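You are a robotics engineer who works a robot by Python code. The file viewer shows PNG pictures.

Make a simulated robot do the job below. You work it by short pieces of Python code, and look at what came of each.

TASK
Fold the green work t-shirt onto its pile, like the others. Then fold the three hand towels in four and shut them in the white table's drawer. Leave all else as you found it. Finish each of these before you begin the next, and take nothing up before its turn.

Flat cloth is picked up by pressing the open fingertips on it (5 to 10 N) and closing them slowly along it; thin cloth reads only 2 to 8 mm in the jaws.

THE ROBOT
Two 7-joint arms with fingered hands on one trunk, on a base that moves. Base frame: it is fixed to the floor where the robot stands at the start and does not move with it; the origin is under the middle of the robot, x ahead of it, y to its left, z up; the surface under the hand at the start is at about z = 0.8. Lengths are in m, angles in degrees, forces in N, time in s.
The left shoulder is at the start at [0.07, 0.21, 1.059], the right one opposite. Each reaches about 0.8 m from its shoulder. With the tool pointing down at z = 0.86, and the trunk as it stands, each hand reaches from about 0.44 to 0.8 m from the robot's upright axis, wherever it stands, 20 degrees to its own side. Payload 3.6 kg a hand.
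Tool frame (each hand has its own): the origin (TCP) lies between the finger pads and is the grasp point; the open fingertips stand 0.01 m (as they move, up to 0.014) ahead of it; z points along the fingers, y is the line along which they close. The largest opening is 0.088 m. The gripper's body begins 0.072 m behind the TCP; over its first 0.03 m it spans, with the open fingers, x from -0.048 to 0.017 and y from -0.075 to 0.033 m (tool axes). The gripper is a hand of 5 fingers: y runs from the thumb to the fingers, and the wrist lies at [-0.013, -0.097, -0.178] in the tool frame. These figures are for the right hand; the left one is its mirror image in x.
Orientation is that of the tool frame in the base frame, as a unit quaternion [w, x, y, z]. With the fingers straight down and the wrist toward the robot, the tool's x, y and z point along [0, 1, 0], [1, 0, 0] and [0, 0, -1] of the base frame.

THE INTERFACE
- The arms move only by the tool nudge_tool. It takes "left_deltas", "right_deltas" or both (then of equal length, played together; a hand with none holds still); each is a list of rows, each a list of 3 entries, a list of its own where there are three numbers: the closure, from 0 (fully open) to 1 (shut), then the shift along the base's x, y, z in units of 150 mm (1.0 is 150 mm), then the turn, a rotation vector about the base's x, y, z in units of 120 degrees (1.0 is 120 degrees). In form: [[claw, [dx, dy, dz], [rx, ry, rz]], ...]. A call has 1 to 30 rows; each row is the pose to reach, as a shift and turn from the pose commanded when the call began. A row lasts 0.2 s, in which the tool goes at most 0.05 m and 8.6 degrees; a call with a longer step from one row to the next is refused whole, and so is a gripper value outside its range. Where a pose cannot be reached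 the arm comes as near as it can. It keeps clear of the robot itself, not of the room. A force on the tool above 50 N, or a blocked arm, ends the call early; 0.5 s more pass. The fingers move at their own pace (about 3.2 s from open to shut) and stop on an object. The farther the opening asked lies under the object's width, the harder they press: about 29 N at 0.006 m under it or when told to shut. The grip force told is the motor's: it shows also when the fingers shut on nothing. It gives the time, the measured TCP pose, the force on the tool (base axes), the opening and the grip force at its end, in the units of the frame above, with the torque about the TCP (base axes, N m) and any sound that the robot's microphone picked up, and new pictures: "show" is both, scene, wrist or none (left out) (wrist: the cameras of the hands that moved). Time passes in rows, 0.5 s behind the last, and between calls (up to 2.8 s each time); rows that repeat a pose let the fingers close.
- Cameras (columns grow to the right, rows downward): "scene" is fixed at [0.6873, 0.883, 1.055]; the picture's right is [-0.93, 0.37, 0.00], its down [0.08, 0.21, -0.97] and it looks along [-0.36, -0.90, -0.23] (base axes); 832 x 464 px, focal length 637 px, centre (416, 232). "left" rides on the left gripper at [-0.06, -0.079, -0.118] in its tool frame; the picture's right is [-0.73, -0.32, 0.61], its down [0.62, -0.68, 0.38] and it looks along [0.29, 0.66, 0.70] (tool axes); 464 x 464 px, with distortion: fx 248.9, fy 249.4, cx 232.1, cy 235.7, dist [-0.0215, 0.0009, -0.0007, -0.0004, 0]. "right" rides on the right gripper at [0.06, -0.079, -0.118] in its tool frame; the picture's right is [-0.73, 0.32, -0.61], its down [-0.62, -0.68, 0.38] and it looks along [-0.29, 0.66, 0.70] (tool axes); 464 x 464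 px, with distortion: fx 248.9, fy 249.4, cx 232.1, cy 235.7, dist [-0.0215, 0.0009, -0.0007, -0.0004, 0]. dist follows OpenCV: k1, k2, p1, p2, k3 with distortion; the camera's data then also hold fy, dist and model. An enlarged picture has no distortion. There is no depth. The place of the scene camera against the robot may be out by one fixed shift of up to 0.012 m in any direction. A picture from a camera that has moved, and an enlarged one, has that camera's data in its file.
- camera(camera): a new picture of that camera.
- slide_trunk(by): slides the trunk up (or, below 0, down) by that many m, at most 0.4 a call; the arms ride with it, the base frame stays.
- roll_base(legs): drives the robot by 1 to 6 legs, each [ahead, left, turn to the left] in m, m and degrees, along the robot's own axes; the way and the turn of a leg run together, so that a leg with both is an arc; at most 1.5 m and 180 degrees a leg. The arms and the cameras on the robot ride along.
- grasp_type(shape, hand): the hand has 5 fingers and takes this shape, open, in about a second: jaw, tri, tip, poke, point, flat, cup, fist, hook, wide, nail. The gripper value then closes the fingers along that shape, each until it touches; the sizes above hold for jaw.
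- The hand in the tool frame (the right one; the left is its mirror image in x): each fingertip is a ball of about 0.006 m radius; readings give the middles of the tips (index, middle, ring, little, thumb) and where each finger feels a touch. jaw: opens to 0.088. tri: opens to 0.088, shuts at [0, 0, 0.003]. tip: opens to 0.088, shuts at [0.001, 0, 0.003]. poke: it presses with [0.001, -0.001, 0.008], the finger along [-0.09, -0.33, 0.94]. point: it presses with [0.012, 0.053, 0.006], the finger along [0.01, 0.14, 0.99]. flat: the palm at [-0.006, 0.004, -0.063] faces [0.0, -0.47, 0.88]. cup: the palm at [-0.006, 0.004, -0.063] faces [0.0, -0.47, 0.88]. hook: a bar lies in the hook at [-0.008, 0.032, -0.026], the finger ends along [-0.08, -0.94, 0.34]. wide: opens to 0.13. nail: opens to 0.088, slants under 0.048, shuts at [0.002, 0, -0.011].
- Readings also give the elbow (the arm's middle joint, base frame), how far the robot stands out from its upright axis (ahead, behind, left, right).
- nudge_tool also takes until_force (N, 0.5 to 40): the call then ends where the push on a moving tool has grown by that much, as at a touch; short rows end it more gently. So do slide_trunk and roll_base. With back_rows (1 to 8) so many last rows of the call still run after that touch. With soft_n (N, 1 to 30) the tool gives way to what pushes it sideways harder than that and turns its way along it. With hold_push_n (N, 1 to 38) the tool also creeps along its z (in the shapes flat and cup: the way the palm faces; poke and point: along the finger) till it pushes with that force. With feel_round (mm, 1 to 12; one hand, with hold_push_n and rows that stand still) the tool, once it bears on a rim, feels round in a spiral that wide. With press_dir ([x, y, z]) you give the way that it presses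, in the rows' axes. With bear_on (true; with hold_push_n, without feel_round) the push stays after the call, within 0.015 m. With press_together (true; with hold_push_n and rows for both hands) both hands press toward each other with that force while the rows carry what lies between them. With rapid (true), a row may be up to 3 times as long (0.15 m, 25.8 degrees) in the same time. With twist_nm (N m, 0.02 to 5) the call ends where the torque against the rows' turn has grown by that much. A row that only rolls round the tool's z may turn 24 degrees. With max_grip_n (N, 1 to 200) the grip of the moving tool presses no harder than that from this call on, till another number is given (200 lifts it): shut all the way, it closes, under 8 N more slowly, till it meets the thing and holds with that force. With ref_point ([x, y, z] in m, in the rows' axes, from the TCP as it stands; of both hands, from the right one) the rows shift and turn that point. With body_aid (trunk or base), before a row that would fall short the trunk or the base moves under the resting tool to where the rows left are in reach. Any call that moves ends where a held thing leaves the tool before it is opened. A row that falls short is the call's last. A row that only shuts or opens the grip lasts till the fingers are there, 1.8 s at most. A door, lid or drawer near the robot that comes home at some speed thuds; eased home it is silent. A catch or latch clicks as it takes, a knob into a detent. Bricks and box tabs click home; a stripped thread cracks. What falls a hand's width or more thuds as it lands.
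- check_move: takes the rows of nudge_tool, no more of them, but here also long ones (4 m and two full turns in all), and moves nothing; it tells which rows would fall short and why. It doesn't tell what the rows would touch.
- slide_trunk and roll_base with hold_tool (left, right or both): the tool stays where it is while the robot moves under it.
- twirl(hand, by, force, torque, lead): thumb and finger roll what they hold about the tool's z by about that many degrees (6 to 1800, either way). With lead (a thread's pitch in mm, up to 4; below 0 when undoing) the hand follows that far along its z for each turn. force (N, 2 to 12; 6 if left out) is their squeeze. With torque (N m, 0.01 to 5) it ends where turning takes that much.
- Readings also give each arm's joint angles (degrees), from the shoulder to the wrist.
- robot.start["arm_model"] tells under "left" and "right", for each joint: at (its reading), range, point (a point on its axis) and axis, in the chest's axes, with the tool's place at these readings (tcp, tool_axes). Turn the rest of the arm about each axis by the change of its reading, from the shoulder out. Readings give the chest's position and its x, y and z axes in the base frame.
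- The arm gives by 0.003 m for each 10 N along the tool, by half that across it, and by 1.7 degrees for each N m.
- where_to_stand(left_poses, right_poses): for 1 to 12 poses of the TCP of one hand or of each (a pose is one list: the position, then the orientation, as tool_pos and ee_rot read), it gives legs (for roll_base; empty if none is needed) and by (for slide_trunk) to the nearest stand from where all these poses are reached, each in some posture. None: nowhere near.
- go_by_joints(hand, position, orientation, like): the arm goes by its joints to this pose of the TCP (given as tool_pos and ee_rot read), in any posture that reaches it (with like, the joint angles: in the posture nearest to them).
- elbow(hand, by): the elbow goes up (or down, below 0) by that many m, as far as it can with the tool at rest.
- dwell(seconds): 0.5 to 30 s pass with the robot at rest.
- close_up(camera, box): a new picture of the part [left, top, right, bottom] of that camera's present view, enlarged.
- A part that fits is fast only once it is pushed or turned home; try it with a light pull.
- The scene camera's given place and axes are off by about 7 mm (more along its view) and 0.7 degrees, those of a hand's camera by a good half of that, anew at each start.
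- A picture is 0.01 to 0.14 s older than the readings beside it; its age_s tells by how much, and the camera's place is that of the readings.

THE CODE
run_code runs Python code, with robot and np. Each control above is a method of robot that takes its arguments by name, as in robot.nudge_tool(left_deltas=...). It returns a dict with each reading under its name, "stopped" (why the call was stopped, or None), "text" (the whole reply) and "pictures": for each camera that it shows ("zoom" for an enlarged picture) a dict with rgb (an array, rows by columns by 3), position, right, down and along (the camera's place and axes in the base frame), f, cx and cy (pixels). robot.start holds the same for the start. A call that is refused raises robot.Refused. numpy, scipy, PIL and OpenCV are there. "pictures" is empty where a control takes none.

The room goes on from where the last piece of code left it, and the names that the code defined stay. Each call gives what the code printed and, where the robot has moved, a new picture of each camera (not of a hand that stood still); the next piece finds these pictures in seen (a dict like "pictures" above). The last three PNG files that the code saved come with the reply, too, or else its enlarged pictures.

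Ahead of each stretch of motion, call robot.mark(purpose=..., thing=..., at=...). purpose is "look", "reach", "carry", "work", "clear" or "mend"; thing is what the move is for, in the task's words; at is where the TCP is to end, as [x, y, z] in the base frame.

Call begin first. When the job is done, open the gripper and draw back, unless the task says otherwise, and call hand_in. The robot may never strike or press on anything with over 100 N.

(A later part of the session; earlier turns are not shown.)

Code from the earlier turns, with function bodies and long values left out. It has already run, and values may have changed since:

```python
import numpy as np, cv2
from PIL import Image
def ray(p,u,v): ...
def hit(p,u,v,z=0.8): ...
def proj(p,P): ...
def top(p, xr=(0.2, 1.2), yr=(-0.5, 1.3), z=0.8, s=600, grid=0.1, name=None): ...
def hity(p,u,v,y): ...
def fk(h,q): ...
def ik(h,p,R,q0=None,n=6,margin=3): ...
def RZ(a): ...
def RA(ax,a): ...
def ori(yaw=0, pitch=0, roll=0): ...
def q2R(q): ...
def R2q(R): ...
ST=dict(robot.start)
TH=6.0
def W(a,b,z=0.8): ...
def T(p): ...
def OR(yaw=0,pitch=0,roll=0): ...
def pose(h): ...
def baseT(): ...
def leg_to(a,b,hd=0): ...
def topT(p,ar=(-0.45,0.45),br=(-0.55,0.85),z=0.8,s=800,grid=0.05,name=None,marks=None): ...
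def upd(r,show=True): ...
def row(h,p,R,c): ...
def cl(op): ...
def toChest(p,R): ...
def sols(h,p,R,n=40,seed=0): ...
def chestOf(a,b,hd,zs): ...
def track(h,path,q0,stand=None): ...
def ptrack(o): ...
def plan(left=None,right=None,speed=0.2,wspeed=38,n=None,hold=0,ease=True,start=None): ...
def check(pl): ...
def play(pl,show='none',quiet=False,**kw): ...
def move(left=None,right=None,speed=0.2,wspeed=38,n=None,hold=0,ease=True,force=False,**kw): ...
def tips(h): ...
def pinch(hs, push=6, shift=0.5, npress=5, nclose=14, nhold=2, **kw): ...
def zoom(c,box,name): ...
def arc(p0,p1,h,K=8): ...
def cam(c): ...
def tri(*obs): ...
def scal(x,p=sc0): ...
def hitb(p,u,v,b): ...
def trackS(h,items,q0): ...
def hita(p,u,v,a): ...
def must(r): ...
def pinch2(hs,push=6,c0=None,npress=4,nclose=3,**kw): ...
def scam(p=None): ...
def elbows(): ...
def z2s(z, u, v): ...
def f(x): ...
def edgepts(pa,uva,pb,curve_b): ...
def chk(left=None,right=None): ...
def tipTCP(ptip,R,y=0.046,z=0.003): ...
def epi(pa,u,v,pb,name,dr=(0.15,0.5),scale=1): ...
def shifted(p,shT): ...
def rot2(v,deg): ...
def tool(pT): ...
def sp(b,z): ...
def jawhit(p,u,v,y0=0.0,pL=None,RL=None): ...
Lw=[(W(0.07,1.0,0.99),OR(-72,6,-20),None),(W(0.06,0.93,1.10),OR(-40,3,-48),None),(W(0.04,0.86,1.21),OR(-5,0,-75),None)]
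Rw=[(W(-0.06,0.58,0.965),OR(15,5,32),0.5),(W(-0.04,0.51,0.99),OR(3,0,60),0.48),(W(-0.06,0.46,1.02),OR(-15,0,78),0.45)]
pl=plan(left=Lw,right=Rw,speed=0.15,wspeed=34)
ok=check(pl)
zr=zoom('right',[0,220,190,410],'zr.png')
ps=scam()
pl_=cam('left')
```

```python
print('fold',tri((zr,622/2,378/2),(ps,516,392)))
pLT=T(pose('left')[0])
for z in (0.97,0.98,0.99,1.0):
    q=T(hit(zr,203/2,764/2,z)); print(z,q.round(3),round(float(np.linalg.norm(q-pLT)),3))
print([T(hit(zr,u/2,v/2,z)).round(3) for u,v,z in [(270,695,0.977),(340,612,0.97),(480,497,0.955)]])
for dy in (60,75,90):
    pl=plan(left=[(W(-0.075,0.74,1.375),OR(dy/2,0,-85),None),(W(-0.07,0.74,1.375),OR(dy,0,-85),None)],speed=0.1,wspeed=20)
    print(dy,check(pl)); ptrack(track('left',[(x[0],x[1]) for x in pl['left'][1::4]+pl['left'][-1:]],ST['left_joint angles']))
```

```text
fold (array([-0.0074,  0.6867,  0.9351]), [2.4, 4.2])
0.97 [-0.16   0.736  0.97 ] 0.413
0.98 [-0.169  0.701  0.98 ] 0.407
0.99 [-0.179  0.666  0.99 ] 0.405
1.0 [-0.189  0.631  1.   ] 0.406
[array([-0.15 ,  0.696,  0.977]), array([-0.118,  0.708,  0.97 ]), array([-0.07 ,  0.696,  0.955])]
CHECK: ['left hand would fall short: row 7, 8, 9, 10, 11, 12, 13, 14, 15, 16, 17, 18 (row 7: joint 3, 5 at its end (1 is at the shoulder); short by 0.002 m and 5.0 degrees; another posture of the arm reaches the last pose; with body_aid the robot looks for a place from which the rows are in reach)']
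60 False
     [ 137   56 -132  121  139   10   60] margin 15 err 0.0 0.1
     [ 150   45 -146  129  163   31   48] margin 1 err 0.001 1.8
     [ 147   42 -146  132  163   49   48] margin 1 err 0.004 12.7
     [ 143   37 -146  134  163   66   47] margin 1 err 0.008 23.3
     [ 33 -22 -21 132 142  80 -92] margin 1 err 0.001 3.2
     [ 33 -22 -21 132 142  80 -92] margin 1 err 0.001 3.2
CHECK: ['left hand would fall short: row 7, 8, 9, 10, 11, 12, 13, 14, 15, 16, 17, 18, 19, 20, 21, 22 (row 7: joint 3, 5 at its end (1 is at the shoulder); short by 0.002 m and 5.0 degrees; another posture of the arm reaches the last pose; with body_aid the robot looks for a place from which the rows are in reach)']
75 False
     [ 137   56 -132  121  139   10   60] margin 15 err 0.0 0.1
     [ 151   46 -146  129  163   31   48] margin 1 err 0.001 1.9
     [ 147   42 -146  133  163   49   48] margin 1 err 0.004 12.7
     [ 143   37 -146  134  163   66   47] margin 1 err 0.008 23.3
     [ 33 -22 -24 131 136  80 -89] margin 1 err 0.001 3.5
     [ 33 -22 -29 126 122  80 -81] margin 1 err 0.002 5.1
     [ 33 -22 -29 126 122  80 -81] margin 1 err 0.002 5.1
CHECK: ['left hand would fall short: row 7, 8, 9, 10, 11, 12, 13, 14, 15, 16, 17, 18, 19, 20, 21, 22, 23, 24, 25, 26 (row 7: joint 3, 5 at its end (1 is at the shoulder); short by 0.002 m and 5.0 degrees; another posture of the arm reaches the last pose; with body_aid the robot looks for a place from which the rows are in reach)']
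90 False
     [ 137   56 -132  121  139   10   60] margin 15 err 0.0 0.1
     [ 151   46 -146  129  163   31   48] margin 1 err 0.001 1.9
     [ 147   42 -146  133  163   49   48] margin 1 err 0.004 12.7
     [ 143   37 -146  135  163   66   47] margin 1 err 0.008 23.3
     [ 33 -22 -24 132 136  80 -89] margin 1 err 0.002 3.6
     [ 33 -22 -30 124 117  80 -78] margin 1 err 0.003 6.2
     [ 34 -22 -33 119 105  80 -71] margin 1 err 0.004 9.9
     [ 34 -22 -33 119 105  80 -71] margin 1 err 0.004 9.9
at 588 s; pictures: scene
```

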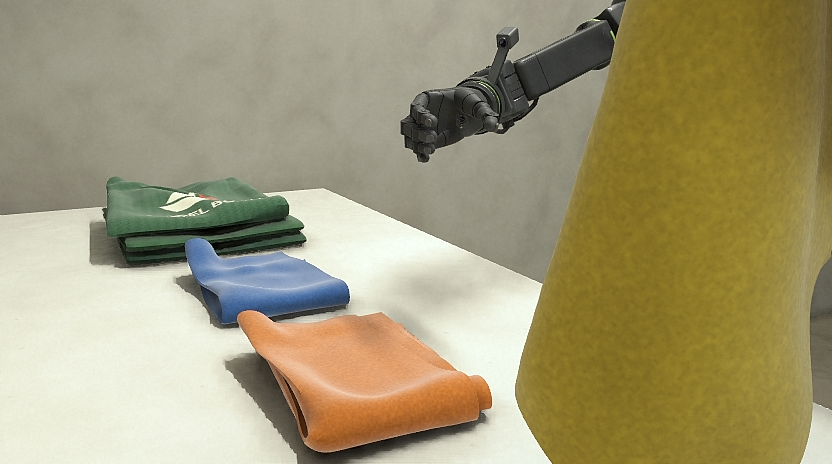

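```python
offB=np.array([-0.092,-0.05]); L0=pLT[:2].copy()
qR0=ST['right_joint angles']
for dy in (45,60):
  for ro in (-85,-60):
    for L in [(0.0,0.74),(0.05,0.74),(0.0,0.82),(0.06,0.82)]:
        L=np.array(L)
        Lw=[(W(*(L0*0.4+L*0.6),1.372),OR(dy*0.4,0,-85+(ro+85)*0.6),None),(W(*L,1.37),OR(dy,0,ro),None)]
        B=L+rot2(offB,dy); hd=dy+8; d=np.array([np.cos(np.radians(hd)),np.sin(np.radians(hd))])
        Rw=[(W(*(B-0.1*d),1.0),OR(hd-90,0,80),None),(W(*(B+0.023*d),0.995),OR(hd-90,0,80),None)]
        cl=chk(left=[w[:2] for w in Lw]); cr=chk(right=[w[:2] for w in Rw])
        print(dy,ro,L,'B',B.round(2),'| L',cl[0][:110],'| R',cr[0][:120])
```

```text
45 -85 [0.   0.74] B [-0.03  0.64] | L left hand would fall short: row 2 (row 2: joint 3, 5 at its end (1 is at the shoulder); short by 0.026 m and 2 | R every row is in reach
45 -85 [0.05 0.74] B [0.02 0.64] | L left hand would fall short: row 2 (row 2: joint 3, 5 at its end (1 is at the shoulder); short by 0.038 m and 2 | R every row is in reach
45 -85 [0.   0.82] B [-0.03  0.72] | L left hand would fall short: row 2 (row 2: joint 3, 5 at its end (1 is at the shoulder); short by 0.033 m and 2 | R every row is in reach
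45 -85 [0.06 0.82] B [0.03 0.72] | L left hand would fall short: row 2 (row 2: joint 3, 5 at its end (1 is at the shoulder); short by 0.039 m and 1 | R every row is in reach
45 -60 [0.   0.74] B [-0.03  0.64] | L left hand would fall short: row 1, 2 (row 1: joint 3, 5 at its end (1 is at the shoulder); short by 0.011 m an | R every row is in reach
45 -60 [0.05 0.74] B [0.02 0.64] | L left hand would fall short: row 1, 2 (row 1: joint 3, 5 at its end (1 is at the shoulder); short by 0.007 m an | R every row is in reach
45 -60 [0.   0.82] B [-0.03  0.72] | L left hand would fall short: row 1, 2 (row 1: joint 3, 5 at its end (1 is at the shoulder); short by 0.019 m an | R every row is in reach
45 -60 [0.06 0.82] B [0.03 0.72] | L left hand would fall short: row 1, 2 (row 1: joint 3, 5 at its end (1 is at the shoulder); short by 0.008 m an | R every row is in reach
60 -85 [0.   0.74] B [-0.    0.64] | L left hand would fall short: row 1, 2 (row 1: joint 3, 5 at its end (1 is at the shoulder); short by 0.005 m an | R every row is in reach
60 -85 [0.05 0.74] B [0.05 0.64] | L left hand would fall short: row 2 (row 2: joint 3, 5 at its end (1 is at the shoulder); short by 0.051 m and 3 | R every row is in reach
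60 -85 [0.   0.82] B [-0.    0.72] | L left hand would fall short: row 1, 2 (row 1: joint 3, 5 at its end (1 is at the shoulder); short by 0.005 m an | R every row is in reach
60 -85 [0.06 0.82] B [0.06 0.72] | L left hand would fall short: row 2 (row 2: joint 3, 5 at its end (1 is at the shoulder); short by 0.055 m and 3 | R every row is in reach
60 -60 [0.   0.74] B [-0.    0.64] | L left hand would fall short: row 1, 2 (row 1: joint 3, 5 at its end (1 is at the shoulder); short by 0.019 m an | R every row is in reach
60 -60 [0.05 0.74] B [0.05 0.64] | L left hand would fall short: row 1, 2 (row 1: joint 3, 5 at its end (1 is at the shoulder); short by 0.025 m an | R every row is in reach
60 -60 [0.   0.82] B [-0.    0.72] | L left hand would fall short: row 1, 2 (row 1: joint 3, 5 at its end (1 is at the shoulder); short by 0.029 m an | R every row is in reach
60 -60 [0.06 0.82] B [0.06 0.72] | L left hand would fall short: row 1, 2 (row 1: joint 3, 5 at its end (1 is at the shoulder); short by 0.03 m and | R every row is in reach
at 588 s; pictures: scene
```

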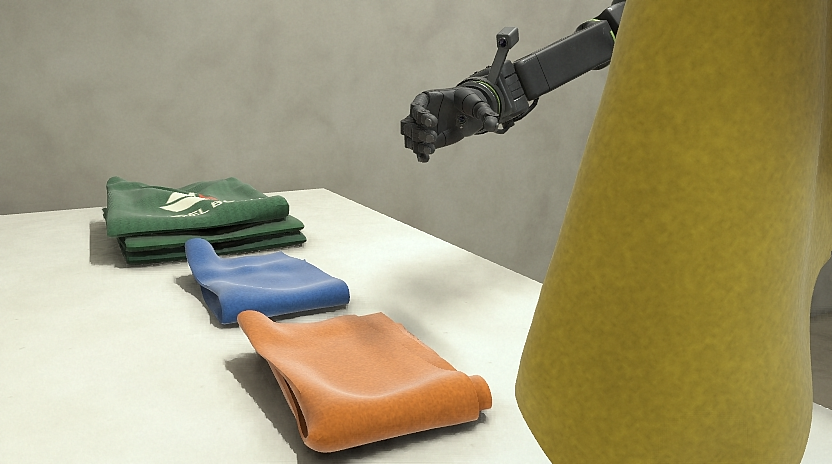

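```python
print(elbows())
for dy,L in [(50,(0.0,0.76)),(60,(0.02,0.78))]:
    L=np.array(L)
    pl=plan(left=[(W(*(L0*0.4+L*0.6),1.372),OR(dy*0.4,0,-85),None),(W(*L,1.37),OR(dy,0,-85),None)],speed=0.1,wspeed=20)
    ptrack(track('left',[(x[0],x[1]) for x in pl['left'][0::3]+pl['left'][-1:]],[58,49,-34,118,78,-39,92])); print()
pp,RRr,pts=fk('left',np.array([58,49,-34,118,78,-39,92.])); print(np.round(pts,3))
pp,RRr,pts=fk('left',np.array(ST['left_joint angles'])); print(np.round(pts,3))
```

```text
{'left': [-0.37, 1.14, 1.4], 'right': [-0.6, 0.2, 1.16]}
     [ 58  49 -35 118  74 -40  95] margin 26 err 0.0 0.0
     [ 57  45 -33 119  56 -46 108] margin 25 err 0.0 0.0
     [ 57  40 -33 121  37 -55 120] margin 23 err 0.0 0.0
     [ 61  39 -40 122  22 -65 132] margin 16 err 0.0 0.0
     [ 70  38 -52 122  12 -76 145] margin 5 err 0.0 0.0
     [ 76  39 -59 121  10 -80 152] margin 1 err 0.0 0.1

     [ 58  49 -35 118  75 -40  95] margin 26 err 0.0 0.0
     [ 57  46 -33 119  58 -45 107] margin 25 err 0.0 0.0
     [ 56  41 -32 119  40 -53 117] margin 25 err 0.0 0.0
     [ 59  39 -36 120  25 -62 128] margin 19 err 0.0 0.0
     [ 65  38 -45 120  13 -72 139] margin 9 err 0.0 0.0
     [ 93  43 -80 118  13 -80 167] margin 1 err 0.0 0.1
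     [100  42 -88 117  16 -80 171] margin 1 err 0.001 2.7

[[ 0.068  0.14   0.   ]
 [ 0.068  0.208  0.001]
 [ 0.119  0.278 -0.031]
 [ 0.262  0.429 -0.091]
 [ 0.328  0.381 -0.039]
 [ 0.416  0.246  0.077]
 [ 0.449  0.202  0.074]]
[[0.068 0.14  0.   ]
 [0.068 0.208 0.001]
 [0.105 0.288 0.028]
 [0.219 0.46  0.095]
 [0.297 0.401 0.095]
 [0.413 0.242 0.078]
 [0.447 0.199 0.074]]
at 588 s; pictures: none, as the robot has not moved
```

```python
r=upd(robot.elbow(hand='left',by=-0.17)); must(r)
dy=45; L=np.array([0.01,0.75])
Lw=[(W(*(L0*0.45+L*0.55),1.373),OR(dy*0.45,0,-85),None),(W(*L,1.372),OR(dy,0,-85),None)]
Bp=np.r_[L+rot2(offB,dy),0.98]; hd=50; d=np.array([np.cos(np.radians(hd)),np.sin(np.radians(hd)),0]); Rg=OR(hd-90,0,82)
Rw=[(W(-0.15,0.45,1.012),OR(-28,0,80),0.42),(W(*(Bp-0.10*d+[0,0,0.025])),Rg,0.38)]
pl=plan(left=Lw,right=Rw,speed=0.075,wspeed=15,hold=2); ok=check(pl); print(ok,len(pl['left']),Bp)
if ok:
    robot.mark(purpose='reach',thing='yellow hand towel, second corner',at=W(*Bp).tolist())
    r=play(pl); must(r)
    zq=[];sq=[]
    for k in range(2):
        zq.append(robot.close_up(camera='right',box=[50,170,290,410])['pictures']['zoom'])
        sq.append(scam(robot.close_up(camera='scene',box=[250,100,700,464])['pictures']['zoom']))
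    Image.fromarray(np.hstack([z['rgb'] for z in zq])).resize((1856,928),Image.BICUBIC).save('zz.png')
    Image.fromarray(np.vstack([z['rgb'] for z in sq])).save('ss.png')
```

```text
t 588.9 stopped: None | base [-0.594  0.679 -0.3  ] chest z 1.302
   left [-0.0787  0.741   1.3745] F [-3.1, 0.9, 0.2] op 0.0012 g 29.0 q [126, 60, -119, 119, 151, 2, 43]
   right [-0.1858  0.3482  1.0202] F [1.8, 2.6, 0.5] op 0.0474 g 0.0 q [-37, 58, 12, 103, 161, -32, -30]
   # left hand out of reach, approached as far as the arm can: row 1
   # stops so far: 1
CHECK: ['left hand would fall short: row 11, 12, 13, 14, 15, 16, 17, 18, 19, 20, 21, 22 (row 11: joint 3, 5 at its end (1 is at the shoulder); short by 0.003 m and 3.0 degrees; another posture of the arm reaches the last pose; with body_aid the robot looks for a place from which the rows are in reach)']
False 22 [-0.01969848  0.64959084  0.98      ]
at 589 s; pictures: scene
```

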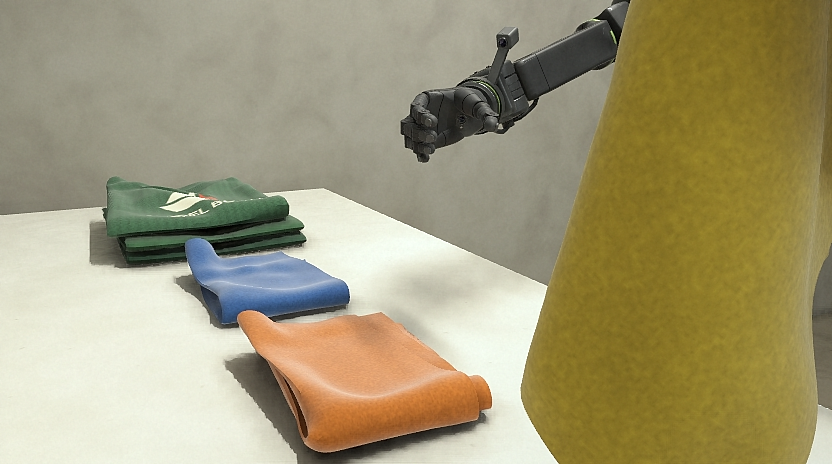

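```python
q0=np.array(ST['left_joint angles'],float)
cp=np.array(ST['chest position']); 
def fkT(h,q):
    pp,RRr,pts=fk(h,np.array(q,float)); c,C=chestOf(*baseT(),ST['chest position'][2]); return T(c+C@pp),RZ(-TH)@C@RRr
print(fkT('left',q0)[0].round(3))
for seed in ([70,38,-52,122,12,-76,145],[100,45,-85,120,15,-75,165]):
    q1=track('left',[(W(0.01,0.75,1.372),OR(45,0,-85))],seed)[-1]; print(q1)
    for s in np.linspace(0,1,6):
        p,R=fkT('left',q0*(1-s)+q1[0]*s); print('  ',p.round(3),'x',R[:,0].round(2),'z',R[:,2].round(2))
for y1 in (-8,-15):
    Lw=[(W(-0.07,0.741,1.374),OR(y1,0,-85)),(W(-0.04,0.745,1.374),OR(y1,25,-85)),(W(-0.01,0.75,1.373),OR(20,25,-85)),(W(0.01,0.75,1.372),OR(45,10,-85))]
    print(y1,chk(left=Lw))
for pit in (-15,15,25):
    Lw=[(W(-0.06,0.741,1.374),OR(0,pit,-85)),(W(-0.02,0.745,1.374),OR(20,pit,-85)),(W(0.01,0.75,1.372),OR(45,pit,-85))]
    print(pit,chk(left=Lw))
for ro in (-100,-110):
    Lw=[(W(-0.06,0.741,1.374),OR(0,0,ro)),(W(-0.02,0.745,1.374),OR(20,0,ro)),(W(0.01,0.75,1.372),OR(45,0,ro))]
    print(ro,chk(left=Lw))
```

```text
[-0.083  0.74   1.377]
(array([ 68.75196945,  35.42836253, -50.33300724, 118.55858705,
        11.64768796, -73.87003431, 142.74734586]), np.float64(7.129965687053229), np.float64(1.618547987310318e-05), np.float64(0.03860251553147227))
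   [-0.083  0.74   1.377] x [ 0.    0.09 -1.  ] z [ 0.   -1.   -0.09]
   [-0.128  0.684  1.336] x [ 0.03  0.29 -0.96] z [-0.24 -0.93 -0.28]
   [-0.135  0.659  1.298] x [ 0.06  0.47 -0.88] z [-0.26 -0.84 -0.47]
   [-0.099  0.654  1.29 ] x [ 0.02  0.54 -0.84] z [-0.06 -0.84 -0.54]
   [-0.041  0.676  1.322] x [-0.06  0.42 -0.9 ] z [ 0.3  -0.86 -0.42]
   [0.009 0.751 1.373] x [-0.06  0.06 -1.  ] z [ 0.7  -0.71 -0.09]
(array([ 71.73076881,  37.2870665 , -54.05951176, 118.55820563,
        12.46246092, -73.21278031, 145.98066913]), np.float64(7.787219689912618), np.float64(1.5108136028679643e-05), np.float64(0.03599294012944608))
   [-0.083  0.74   1.377] x [ 0.    0.09 -1.  ] z [ 0.   -1.   -0.09]
   [-0.126  0.687  1.336] x [ 0.02  0.28 -0.96] z [-0.23 -0.93 -0.28]
   [-0.131  0.665  1.297] x [ 0.03  0.47 -0.88] z [-0.25 -0.85 -0.46]
   [-0.095  0.662  1.287] x [-0.02  0.54 -0.84] z [-0.05 -0.84 -0.54]
   [-0.038  0.683  1.318] x [-0.09  0.42 -0.9 ] z [ 0.31 -0.85 -0.43]
   [0.009 0.751 1.373] x [-0.06  0.06 -1.  ] z [ 0.7  -0.71 -0.09]
-8 ['left hand would fall short: row 4 (row 4: joint 3, 5 at its end (1 is at the shoulder); short by 0.011 m and 16.0 degrees; another posture of the arm reaches the last pose; with body_aid the robot looks for a place from which the rows are in reach)']
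-15 ['left hand would fall short: row 4 (row 4: joint 3, 5 at its end (1 is at the shoulder); short by 0.011 m and 16.0 degrees; another posture of the arm reaches the last pose; with body_aid the robot looks for a place from which the rows are in reach)']
-15 ['every row is in reach']
15 ['left hand would fall short: row 3 (row 3: joint 3, 5 at its end (1 is at the shoulder); short by 0.018 m and 16.0 degrees; another posture of the arm reaches the last pose; with body_aid the robot looks for a place from which the rows are in reach)']
25 ['left hand would fall short: row 3 (row 3: joint 3, 5 at its end (1 is at the shoulder); short by 0.014 m and 11.0 degrees; another posture of the arm reaches the last pose; with body_aid the robot looks for a place from which the rows are in reach)']
-100 ['left hand would fall short: row 3 (row 3: joint 3, 5 at its end (1 is at the shoulder); short by 0.017 m and 14.0 degrees; another posture of the arm reaches the last pose; with body_aid the robot looks for a place from which the rows are in reach)']
-110 ['every row is in reach']
at 590 s; pictures: scene
```

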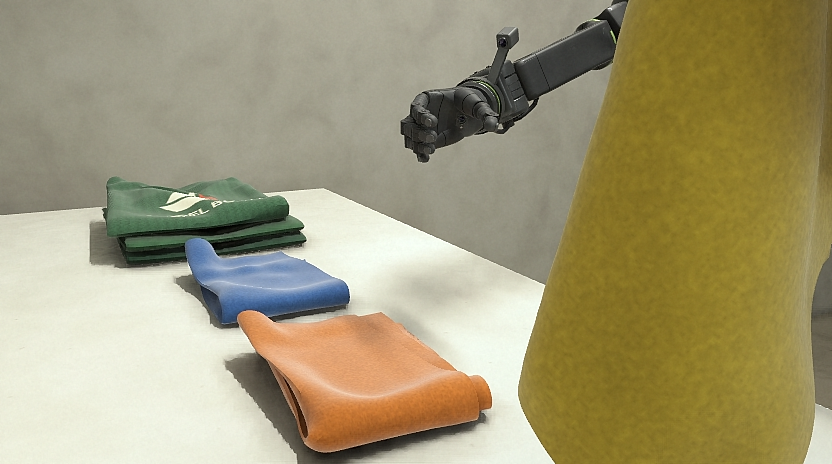

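```python
for dy,pit in ((55,-18),(50,-18),(45,-15)):
    L=np.array([0.01,0.75])
    Lw=[(W(-0.06,0.742,1.374),OR(3,pit,-87),None),(W(-0.025,0.746,1.374),OR(dy*0.48,pit,-87),None),(W(*L,1.373),OR(dy,pit,-87),None)]
    Bp=np.r_[L+rot2(offB,dy),0.98]; hd=dy+5; d=np.array([np.cos(np.radians(hd)),np.sin(np.radians(hd)),0]); Rg=OR(hd-90,0,82)
    Rw=[(W(-0.17,0.40,1.016),OR(-20,0,79),0.44),(W(-0.135,0.48,1.01),OR(-28,0,80),0.42),(W(*(Bp-0.10*d+[0,0,0.025])),Rg,0.38)]
    pl=plan(left=Lw,right=Rw,speed=0.075,wspeed=16,hold=2); ok=check(pl); print(dy,ok,len(pl['left']),Bp)
    if ok: break
if ok:
    robot.mark(purpose='reach',thing='yellow hand towel, second corner',at=W(*Bp).tolist())
    r=play(pl); must(r)
    zq=[];sq=[]
    for k in range(2):
        zq.append(robot.close_up(camera='right',box=[50,170,290,410])['pictures']['zoom'])
        sq.append(scam(robot.close_up(camera='scene',box=[250,100,700,464])['pictures']['zoom']))
    Image.fromarray(np.hstack([z['rgb'] for z in zq])).resize((1856,928),Image.BICUBIC).save('zz.png')
    Image.fromarray(np.vstack([z['rgb'] for z in sq])).save('ss.png')
```

```text
CHECK: ['left hand would fall short: row 13, 14, 15, 16, 17, 18, 19, 20, 21, 22, 23, 24, 25, 26, 27, 28 (row 13: joint 3, 5 at its end (1 is at the shoulder); short by 0.004 m and 3.0 degrees; another posture of the arm reaches the last pose; with body_aid the robot looks for a place from which the rows are in reach)']
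55 False 28 [-0.00181143  0.64595919  0.98      ]
CHECK: ['left hand would fall short: row 13, 14, 15, 16, 17, 18, 19, 20, 21, 22, 23, 24, 25, 26 (row 13: joint 3, 5 at its end (1 is at the shoulder); short by 0.004 m and 4.0 degrees; another posture of the arm reaches the last pose; with body_aid the robot looks for a place from which the rows are in reach)']
50 False 26 [-0.01083424  0.64738453  0.98      ]
CHECK: ['left hand would fall short: row 12, 13, 14, 15, 16, 17, 18, 19, 20, 21, 22, 23 (row 12: joint 3, 5 at its end (1 is at the shoulder); short by 0.004 m and 3.0 degrees; another posture of the arm reaches the last pose; with body_aid the robot looks for a place from which the rows are in reach)']
45 False 23 [-0.01969848  0.64959084  0.98      ]
at 590 s; pictures: scene
```

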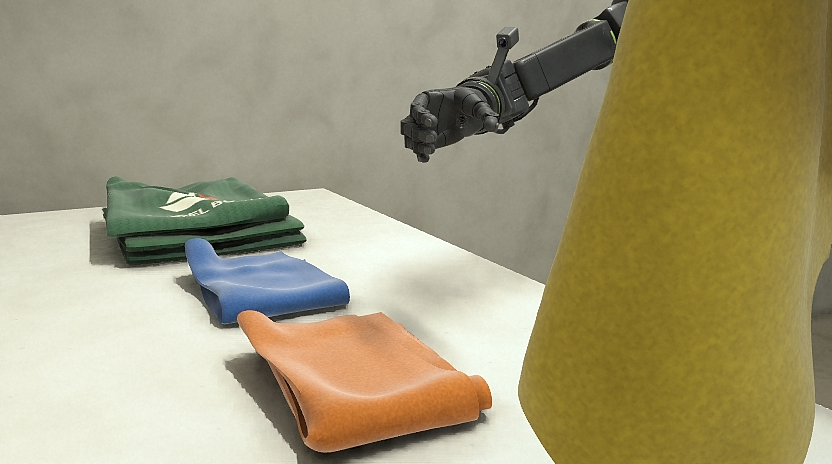

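```python
import io,contextlib
def qcheck(pl):
    b=io.StringIO()
    with contextlib.redirect_stdout(b): ok=check(pl)
    return ok,b.getvalue()[:110]
good=[]
for y1,p1,r1 in [(0,-15,-85),(-4,-15,-85),(-6,-10,-95),(-4,-22,-85),(0,0,-110),(-4,-10,-105),(-8,-15,-100)]:
    for dy,p2,r2 in [(45,-15,-85),(50,-10,-100)]:
        Lw=[(W(-0.06,0.741,1.374),OR(y1,p1,r1),None),(W(-0.02,0.745,1.374),OR(dy*0.45,(p1+p2)/2,(r1+r2)/2),None),(W(0.01,0.75,1.372),OR(dy,p2,r2),None)]
        pl=plan(left=Lw,speed=0.075,wspeed=16,n=24); ok,t=qcheck(pl); print((y1,p1,r1),(dy,p2,r2),ok,t.strip()[35:75])
        if ok: good.append((Lw,dy))
```

```text
(0, -15, -85) (45, -15, -85) True 
(0, -15, -85) (50, -10, -100) True 
(-4, -15, -85) (45, -15, -85) True 
(-4, -15, -85) (50, -10, -100) True 
(-6, -10, -95) (45, -15, -85) True 
(-6, -10, -95) (50, -10, -100) True 
(-4, -22, -85) (45, -15, -85) True 
(-4, -22, -85) (50, -10, -100) True 
(0, 0, -110) (45, -15, -85) False : row 18, 19, 20, 21, 22, 23, 24 (row 18
(0, 0, -110) (50, -10, -100) False : row 18, 19, 20, 21, 22, 23, 24 (row 18
(-4, -10, -105) (45, -15, -85) False : row 17, 18, 19, 20, 21, 22, 23, 24 (ro
(-4, -10, -105) (50, -10, -100) False : row 18, 19, 20, 21, 22, 23, 24 (row 18
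(-8, -15, -100) (45, -15, -85) True 
(-8, -15, -100) (50, -10, -100) False : row 17, 18, 19, 20, 21, 22, 23, 24 (ro
at 590 s; pictures: scene
```

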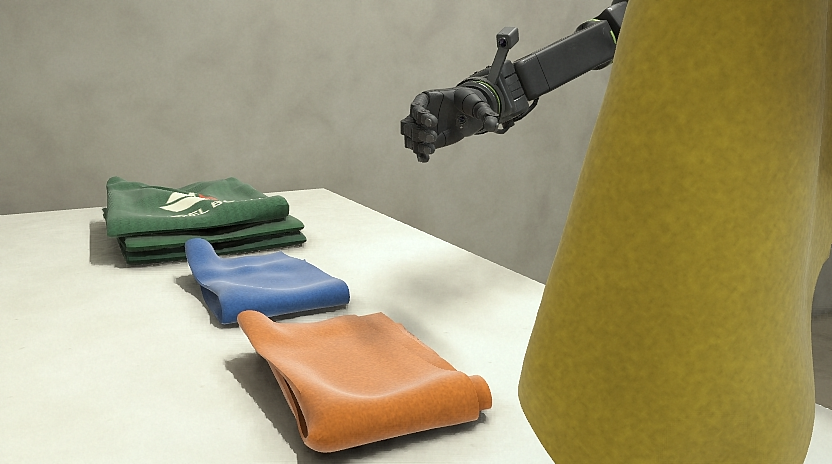

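```python
dy=48; L=np.array([0.01,0.75])
Lw=[(W(-0.06,0.741,1.374),OR(-4,-15,-85),None),(W(-0.02,0.745,1.374),OR(dy*0.45,-14,-87),None),(W(0.01,0.75,1.372),OR(dy,-13,-90),None)]
Bp=np.r_[L+rot2(offB,dy),0.98]; hd=dy+5; d=np.array([np.cos(np.radians(hd)),np.sin(np.radians(hd)),0]); Rg=OR(hd-90,0,82)
Rw=[(W(-0.17,0.40,1.016),OR(-20,0,79),0.44),(W(-0.135,0.48,1.01),OR(-28,0,80),0.42),(W(*(Bp-0.10*d+[0,0,0.025])),Rg,0.38)]
pl=plan(left=Lw,right=Rw,speed=0.075,wspeed=16,hold=2); ok=check(pl); print(dy,ok,len(pl['left']),Bp)
if ok:
    robot.mark(purpose='reach',thing='yellow hand towel, second corner',at=W(*Bp).tolist())
    r=play(pl); must(r)
    zq=[];sq=[]
    for k in range(2):
        zq.append(robot.close_up(camera='right',box=[50,170,290,410])['pictures']['zoom'])
        sq.append(scam(robot.close_up(camera='scene',box=[250,100,700,464])['pictures']['zoom']))
    Image.fromarray(np.hstack([z['rgb'] for z in zq])).resize((1856,928),Image.BICUBIC).save('zz.png')
    Image.fromarray(np.vstack([z['rgb'] for z in sq])).save('ss.png')
```

```text
CHECK: ['left hand would fall short: row 15, 16, 17, 18, 19, 20, 21, 22, 23, 24, 25, 26, 27 (row 15: joint 3, 5 at its end (1 is at the shoulder); short by 0.002 m and 3.0 degrees; another posture of the arm reaches the last pose; with body_aid the robot looks for a place from which the rows are in reach)']
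48 False 27 [-0.01440277  0.64817415  0.98      ]
at 590 s; pictures: scene
```

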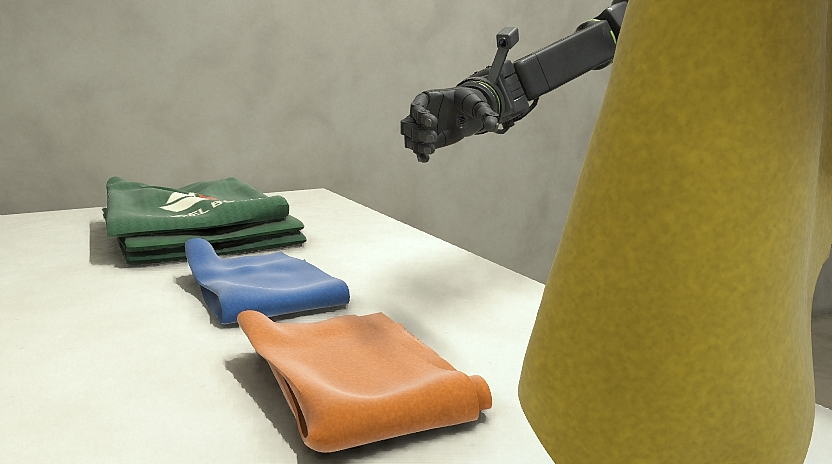

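```python
sel=None
for Lw,dy in good:
    Bp=np.r_[L+rot2(offB,dy),0.98]; hd=dy+5; d=np.array([np.cos(np.radians(hd)),np.sin(np.radians(hd)),0]); Rg=OR(hd-90,0,82)
    Rw=[(W(-0.17,0.40,1.016),OR(-20,0,79),0.44),(W(-0.135,0.48,1.01),OR(-28,0,80),0.42),(W(*(Bp-0.10*d+[0,0,0.025])),Rg,0.38)]
    pl={'left':plan(left=Lw,speed=0.075,wspeed=16,n=24)['left'],'right':plan(right=Rw,n=24)['right']}
    ok,t=qcheck(pl); print(dy,ok,t.strip()[:80])
    if ok and sel is None: sel=(pl,dy,Bp,hd,d,Rg)
```

```text
45 False CHECK: ['left hand would fall short: row 15, 16, 17, 18, 19, 20, 21, 22, 23, 24 
50 False CHECK: ['left hand would fall short: row 15, 16, 17, 18, 19, 20, 21, 22, 23, 24 
45 False CHECK: ['left hand would fall short: row 15, 16, 17, 18, 19, 20, 21, 22, 23, 24 
50 False CHECK: ['left hand would fall short: row 15, 16, 17, 18, 19, 20, 21, 22, 23, 24 
45 False CHECK: ['left hand would fall short: row 16, 17, 18, 19, 20, 21, 22, 23, 24 (row
50 False CHECK: ['left hand would fall short: row 17, 18, 19, 20, 21, 22, 23, 24 (row 17:
45 False CHECK: ['left hand would fall short: row 16, 17, 18, 19, 20, 21, 22, 23, 24 (row
50 False CHECK: ['left hand would fall short: row 15, 16, 17, 18, 19, 20, 21, 22, 23, 24 
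45 False CHECK: ['left hand would fall short: row 17, 18, 19, 20, 21, 22, 23, 24 (row 17:
at 590 s; pictures: scene
```

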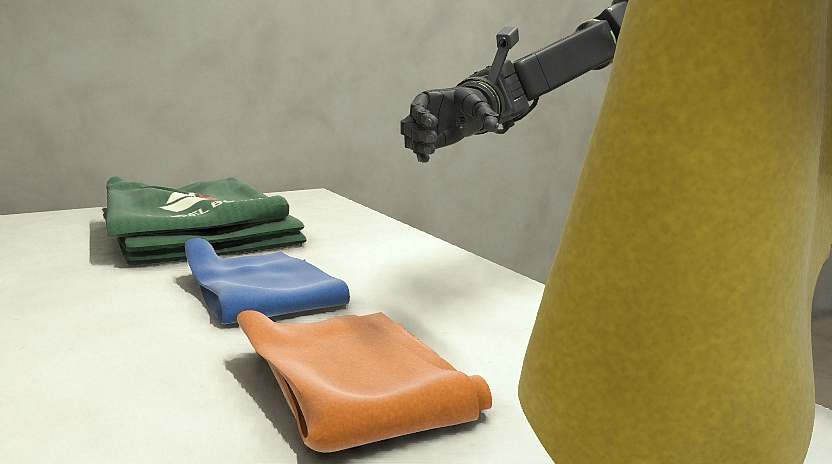

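```python
Lw,dy=good[3]
pl=plan(left=Lw,speed=0.075,wspeed=16,n=24); assert check(pl)
Bp=np.r_[L+rot2(offB,dy),0.98]; hd=dy+5; d=np.array([np.cos(np.radians(hd)),np.sin(np.radians(hd)),0]); Rg=OR(hd-90,0,82)
robot.mark(purpose='reach',thing='yellow hand towel, second corner',at=W(*Bp).tolist())
r=play(pl); must(r)
za0=robot.close_up(camera='right',box=[0,200,220,420])['pictures']['zoom']; sa0=scam(robot.close_up(camera='scene',box=[200,100,700,464])['pictures']['zoom'])
Image.fromarray(za0['rgb']).resize((928,928),Image.BICUBIC).save('za.png'); Image.fromarray(sa0['rgb']).save('sa.png')
```

```text
t 596.2 stopped: None | base [-0.594  0.679 -0.3  ] chest z 1.3013
   left [0.0097 0.7498 1.3721] F [-2.9, 1.2, -0.1] op 0.0014 g 29.1 q [73, 36, -61, 120, 0, -78, 171]
   right [-0.1858  0.3477  1.0201] F [1.5, 2.6, 0.3] op 0.0474 g 0.0 q [-37, 58, 12, 103, 161, -32, -30]
   # left joints allow a turn about the tool's z of: [260.0, -20.0]
   # stops so far: 1
at 597 s; pictures: scene, left, za.png, sa.png
```

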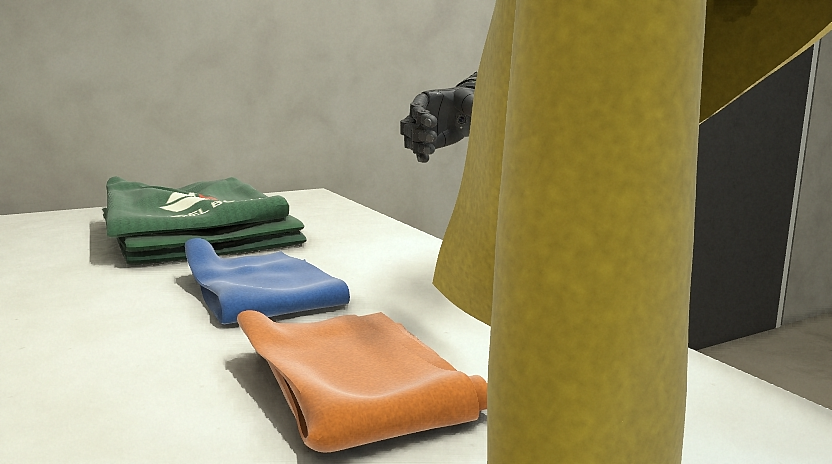

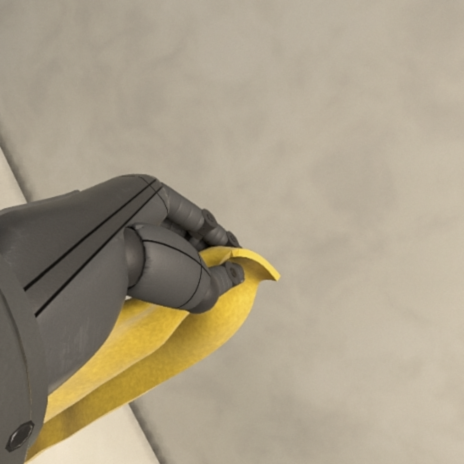

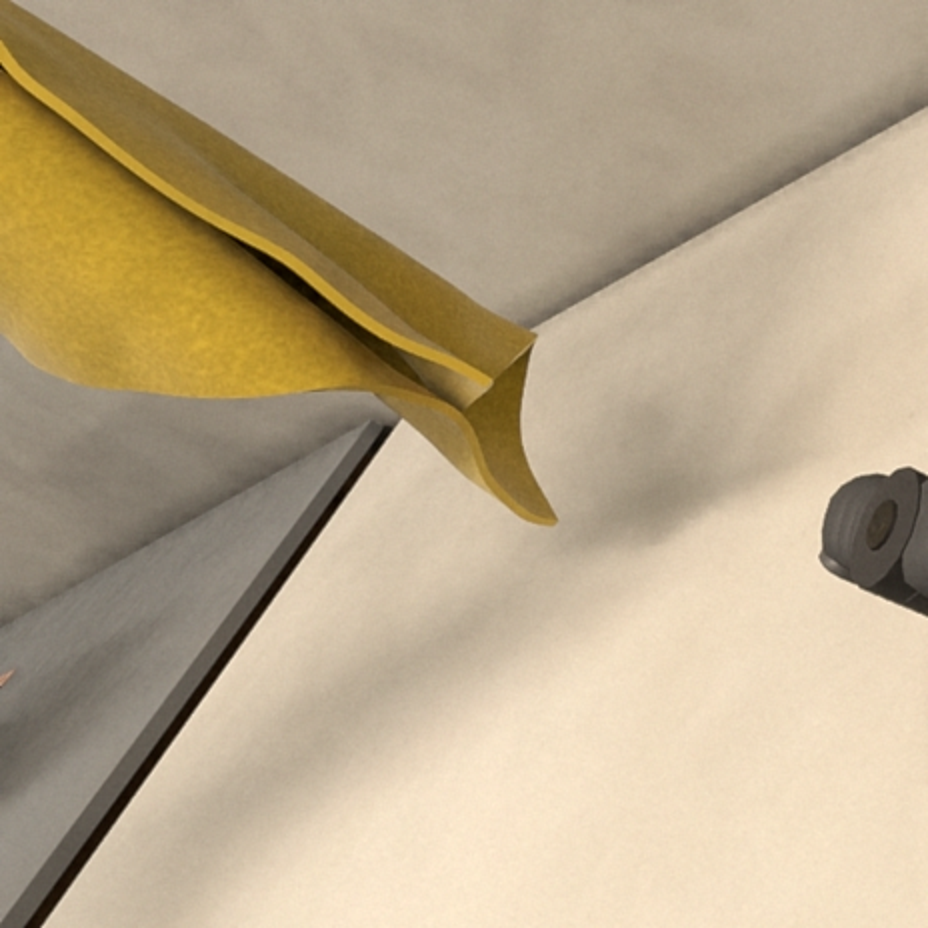

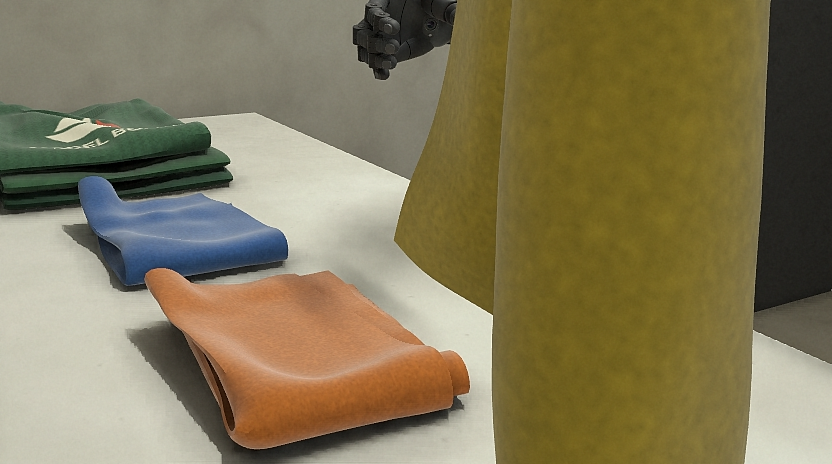

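```python
Bt,e=tri((za0,492/2,383/2),(sa0,394,240)); print(Bt,e,'pred',Bp, np.linalg.norm(Bt-T(pose('left')[0])))
for z in (0.975,0.98,0.985): print(z,T(hit(za0,492/2,383/2,z)).round(3),T(hit(sa0,394,240,z)).round(3))
```

```text
[-0.0062  0.6574  0.97  ] [23.3, 52.8] pred [-0.01083424  0.64738453  0.98      ] 0.4128851257124008
0.975 [-0.037  0.645  0.975] [0.013 0.654 0.975]
0.98 [-0.047  0.63   0.98 ] [0.02  0.667 0.98 ]
0.985 [-0.057  0.615  0.985] [0.027 0.68  0.985]
at 597 s; pictures: none, as the robot has not moved
```

```python
Bp=np.array([-0.012,0.65,0.976])
Rw=[(W(-0.135,0.47,1.01),OR(-27,0,80),0.42),(W(*(Bp-0.10*d+[0,0,0.028])),Rg,0.38)]
r=move(right=Rw,speed=0.12,hold=2); must(r)
def snaps(n=3,rb=[50,170,290,410],sb=[250,100,700,464]):
    zq=[];sq=[]
    for k in range(n):
        zq.append(robot.close_up(camera='right',box=rb)['pictures']['zoom'])
        sq.append(scam(robot.close_up(camera='scene',box=sb)['pictures']['zoom']))
    Image.fromarray(np.hstack([z['rgb'] for z in zq])).save('zz.png')
    Image.fromarray(np.vstack([z['rgb'] for z in sq])).save('ss.png')
    return zq,sq
zq,sq=snaps()
```

```text
t 603.6 stopped: None | base [-0.594  0.679 -0.3  ] chest z 1.3023
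   left [0.0102 0.7507 1.372 ] F [-2.9, 1.5, 0.1] op 0.0014 g 29.1 q [72, 35, -60, 120, -1, -78, 170]
   right [-0.0701  0.5688  1.0044] F [0.7, 1.8, 0.4] op 0.0534 g 0.0 q [3, 35, -35, 109, 137, 22, -20]
   # right joints allow a turn about the tool's z of: [20.0, -10.0]
   # stops so far: 1
at 604 s; pictures: scene, right, zz.png, ss.png
```

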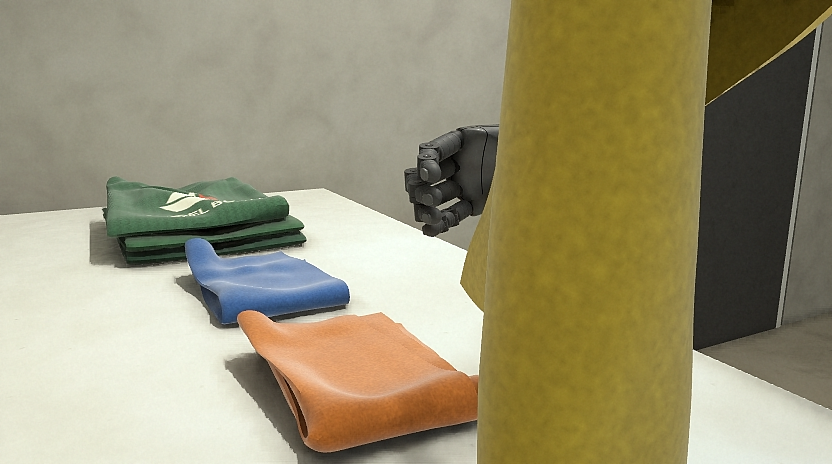

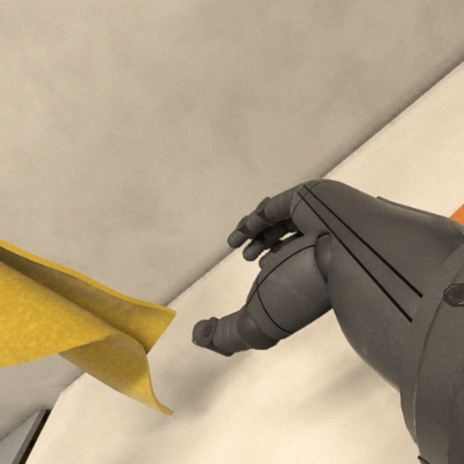

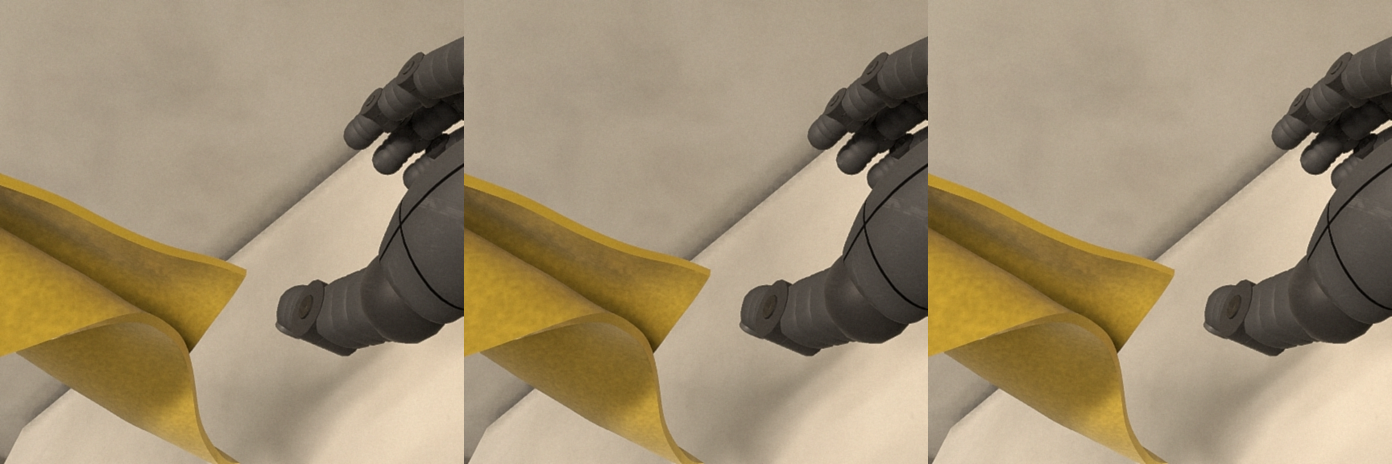

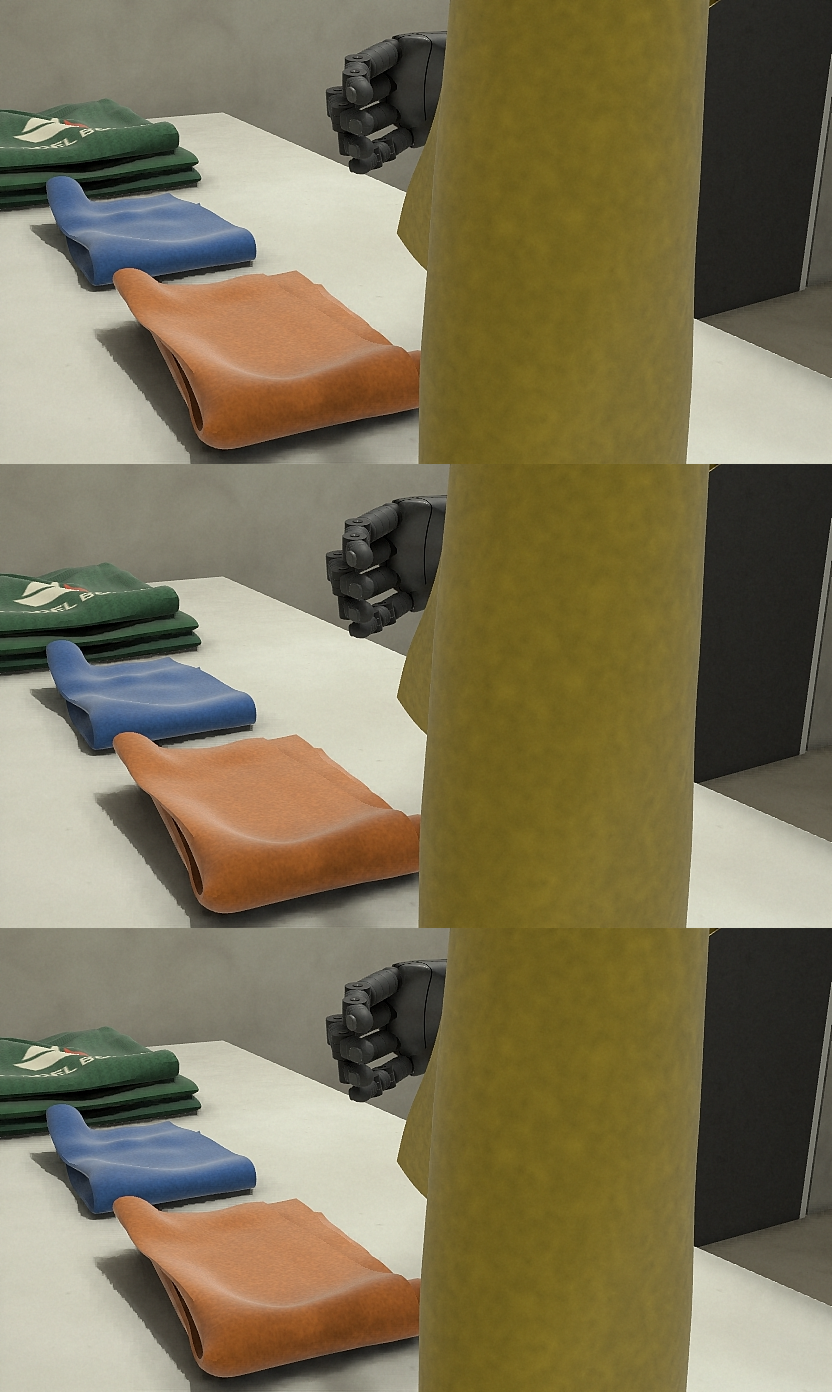

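```python
pR,RR=pose('right')
Bt,e=tri((zq[0],246,271),(sq[0],397,232)); print(Bt,e,tool(Bt), np.linalg.norm(Bt-T(pose('left')[0])))
print('two right views',tri((zq[0],246,271),(za0,492/2,383/2)))
for z in (0.97,0.975,0.98): q=T(hit(zq[0],246,271,z)); print(z,q.round(3),T(hit(sq[0],397,232,z)).round(3),tool(q))
for uv,dz in [((220,310),-0.008),((190,352),-0.02)]:
    q=T(hit(zq[0],*uv,Bt[2]+dz)); print('bottom',q.round(3),tool(q))
z1=zoom('right',[60,250,220,410],'za.png')
```

```text
[-0.0038  0.6482  0.9742] [1.6, 2.2] [-0.0158  0.0091  0.1062] 0.4110435680337773
two right views (array([-0.0478,  0.6222,  0.9896]), [20.8, 10.6])
0.97 [0.005 0.653 0.97 ] [-0.01   0.639  0.97 ] [-0.0187  0.0136  0.1157]
0.975 [-0.004  0.647  0.975] [-0.002  0.652  0.975] [-0.0151  0.0094  0.1051]
0.98 [-0.013  0.641  0.98 ] [0.006 0.665 0.98 ] [-0.0115  0.0052  0.0945]
bottom [-0.003  0.675  0.966] [-0.0207 -0.0054  0.1292]
bottom [0.002 0.711 0.954] [-0.0282 -0.0219  0.1634]
at 604 s; pictures: za.png
```

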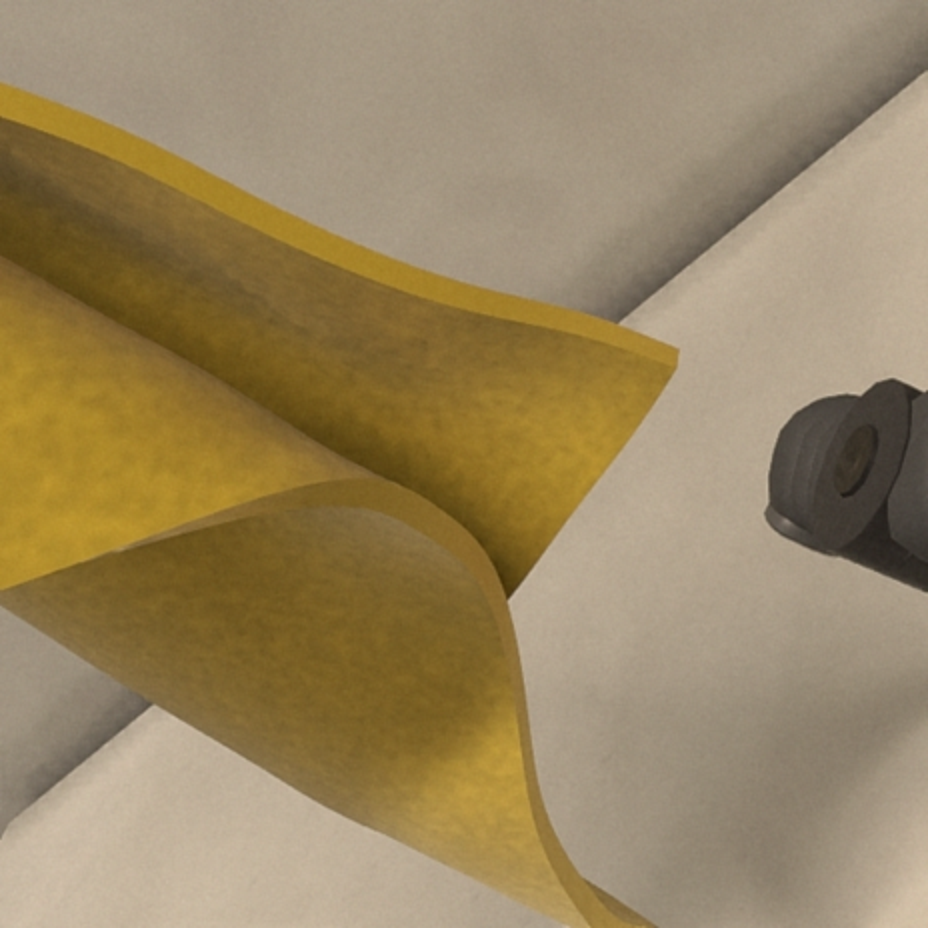

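```python
print('middle fold',tri((zq[0],135,312),(za0,385/2,388/2)))
hd=78; d=np.array([np.cos(np.radians(hd)),np.sin(np.radians(hd)),0]); yv=np.array([d[1],-d[0],0]); Rg=OR(hd-90,0,80)
Gy=Bt+0.022*d+np.array([0,0,0.0115])+0.003*yv
r=move(right=[(W(*(Gy-0.055*d+[0,0,0.004])),OR(hd-92,0,80),0.46),(W(*Gy),Rg,0.5)],speed=0.06,wspeed=20,hold=1); must(r)
za=zoom('right',[130,170,330,370],'za.png'); print(proj(za,pose('right')[0])*2)
zs=zoom('scene',[330,150,560,330],'zs.png')
```

```text
middle fold (array([-0.0527,  0.66  ,  1.0104]), [17.3, 8.5])
t 606.5 stopped: None | base [-0.594  0.679 -0.3  ] chest z 1.3023
   left [0.0104 0.7512 1.3719] F [-3.3, 1.4, -0.3] op 0.0014 g 29.2 q [72, 35, -60, 120, -1, -78, 170]
   right [0.0042 0.6693 0.9847] F [1.8, 2.2, 0.5] op 0.0445 g 0.1 q [32, 27, -54, 80, 142, -1, -17]
   # right joints allow a turn about the tool's z of: [140.0, -60.0]
   # stops so far: 1
[448.91540885 521.08177807]
at 607 s; pictures: scene, right, za.png, zs.png
```

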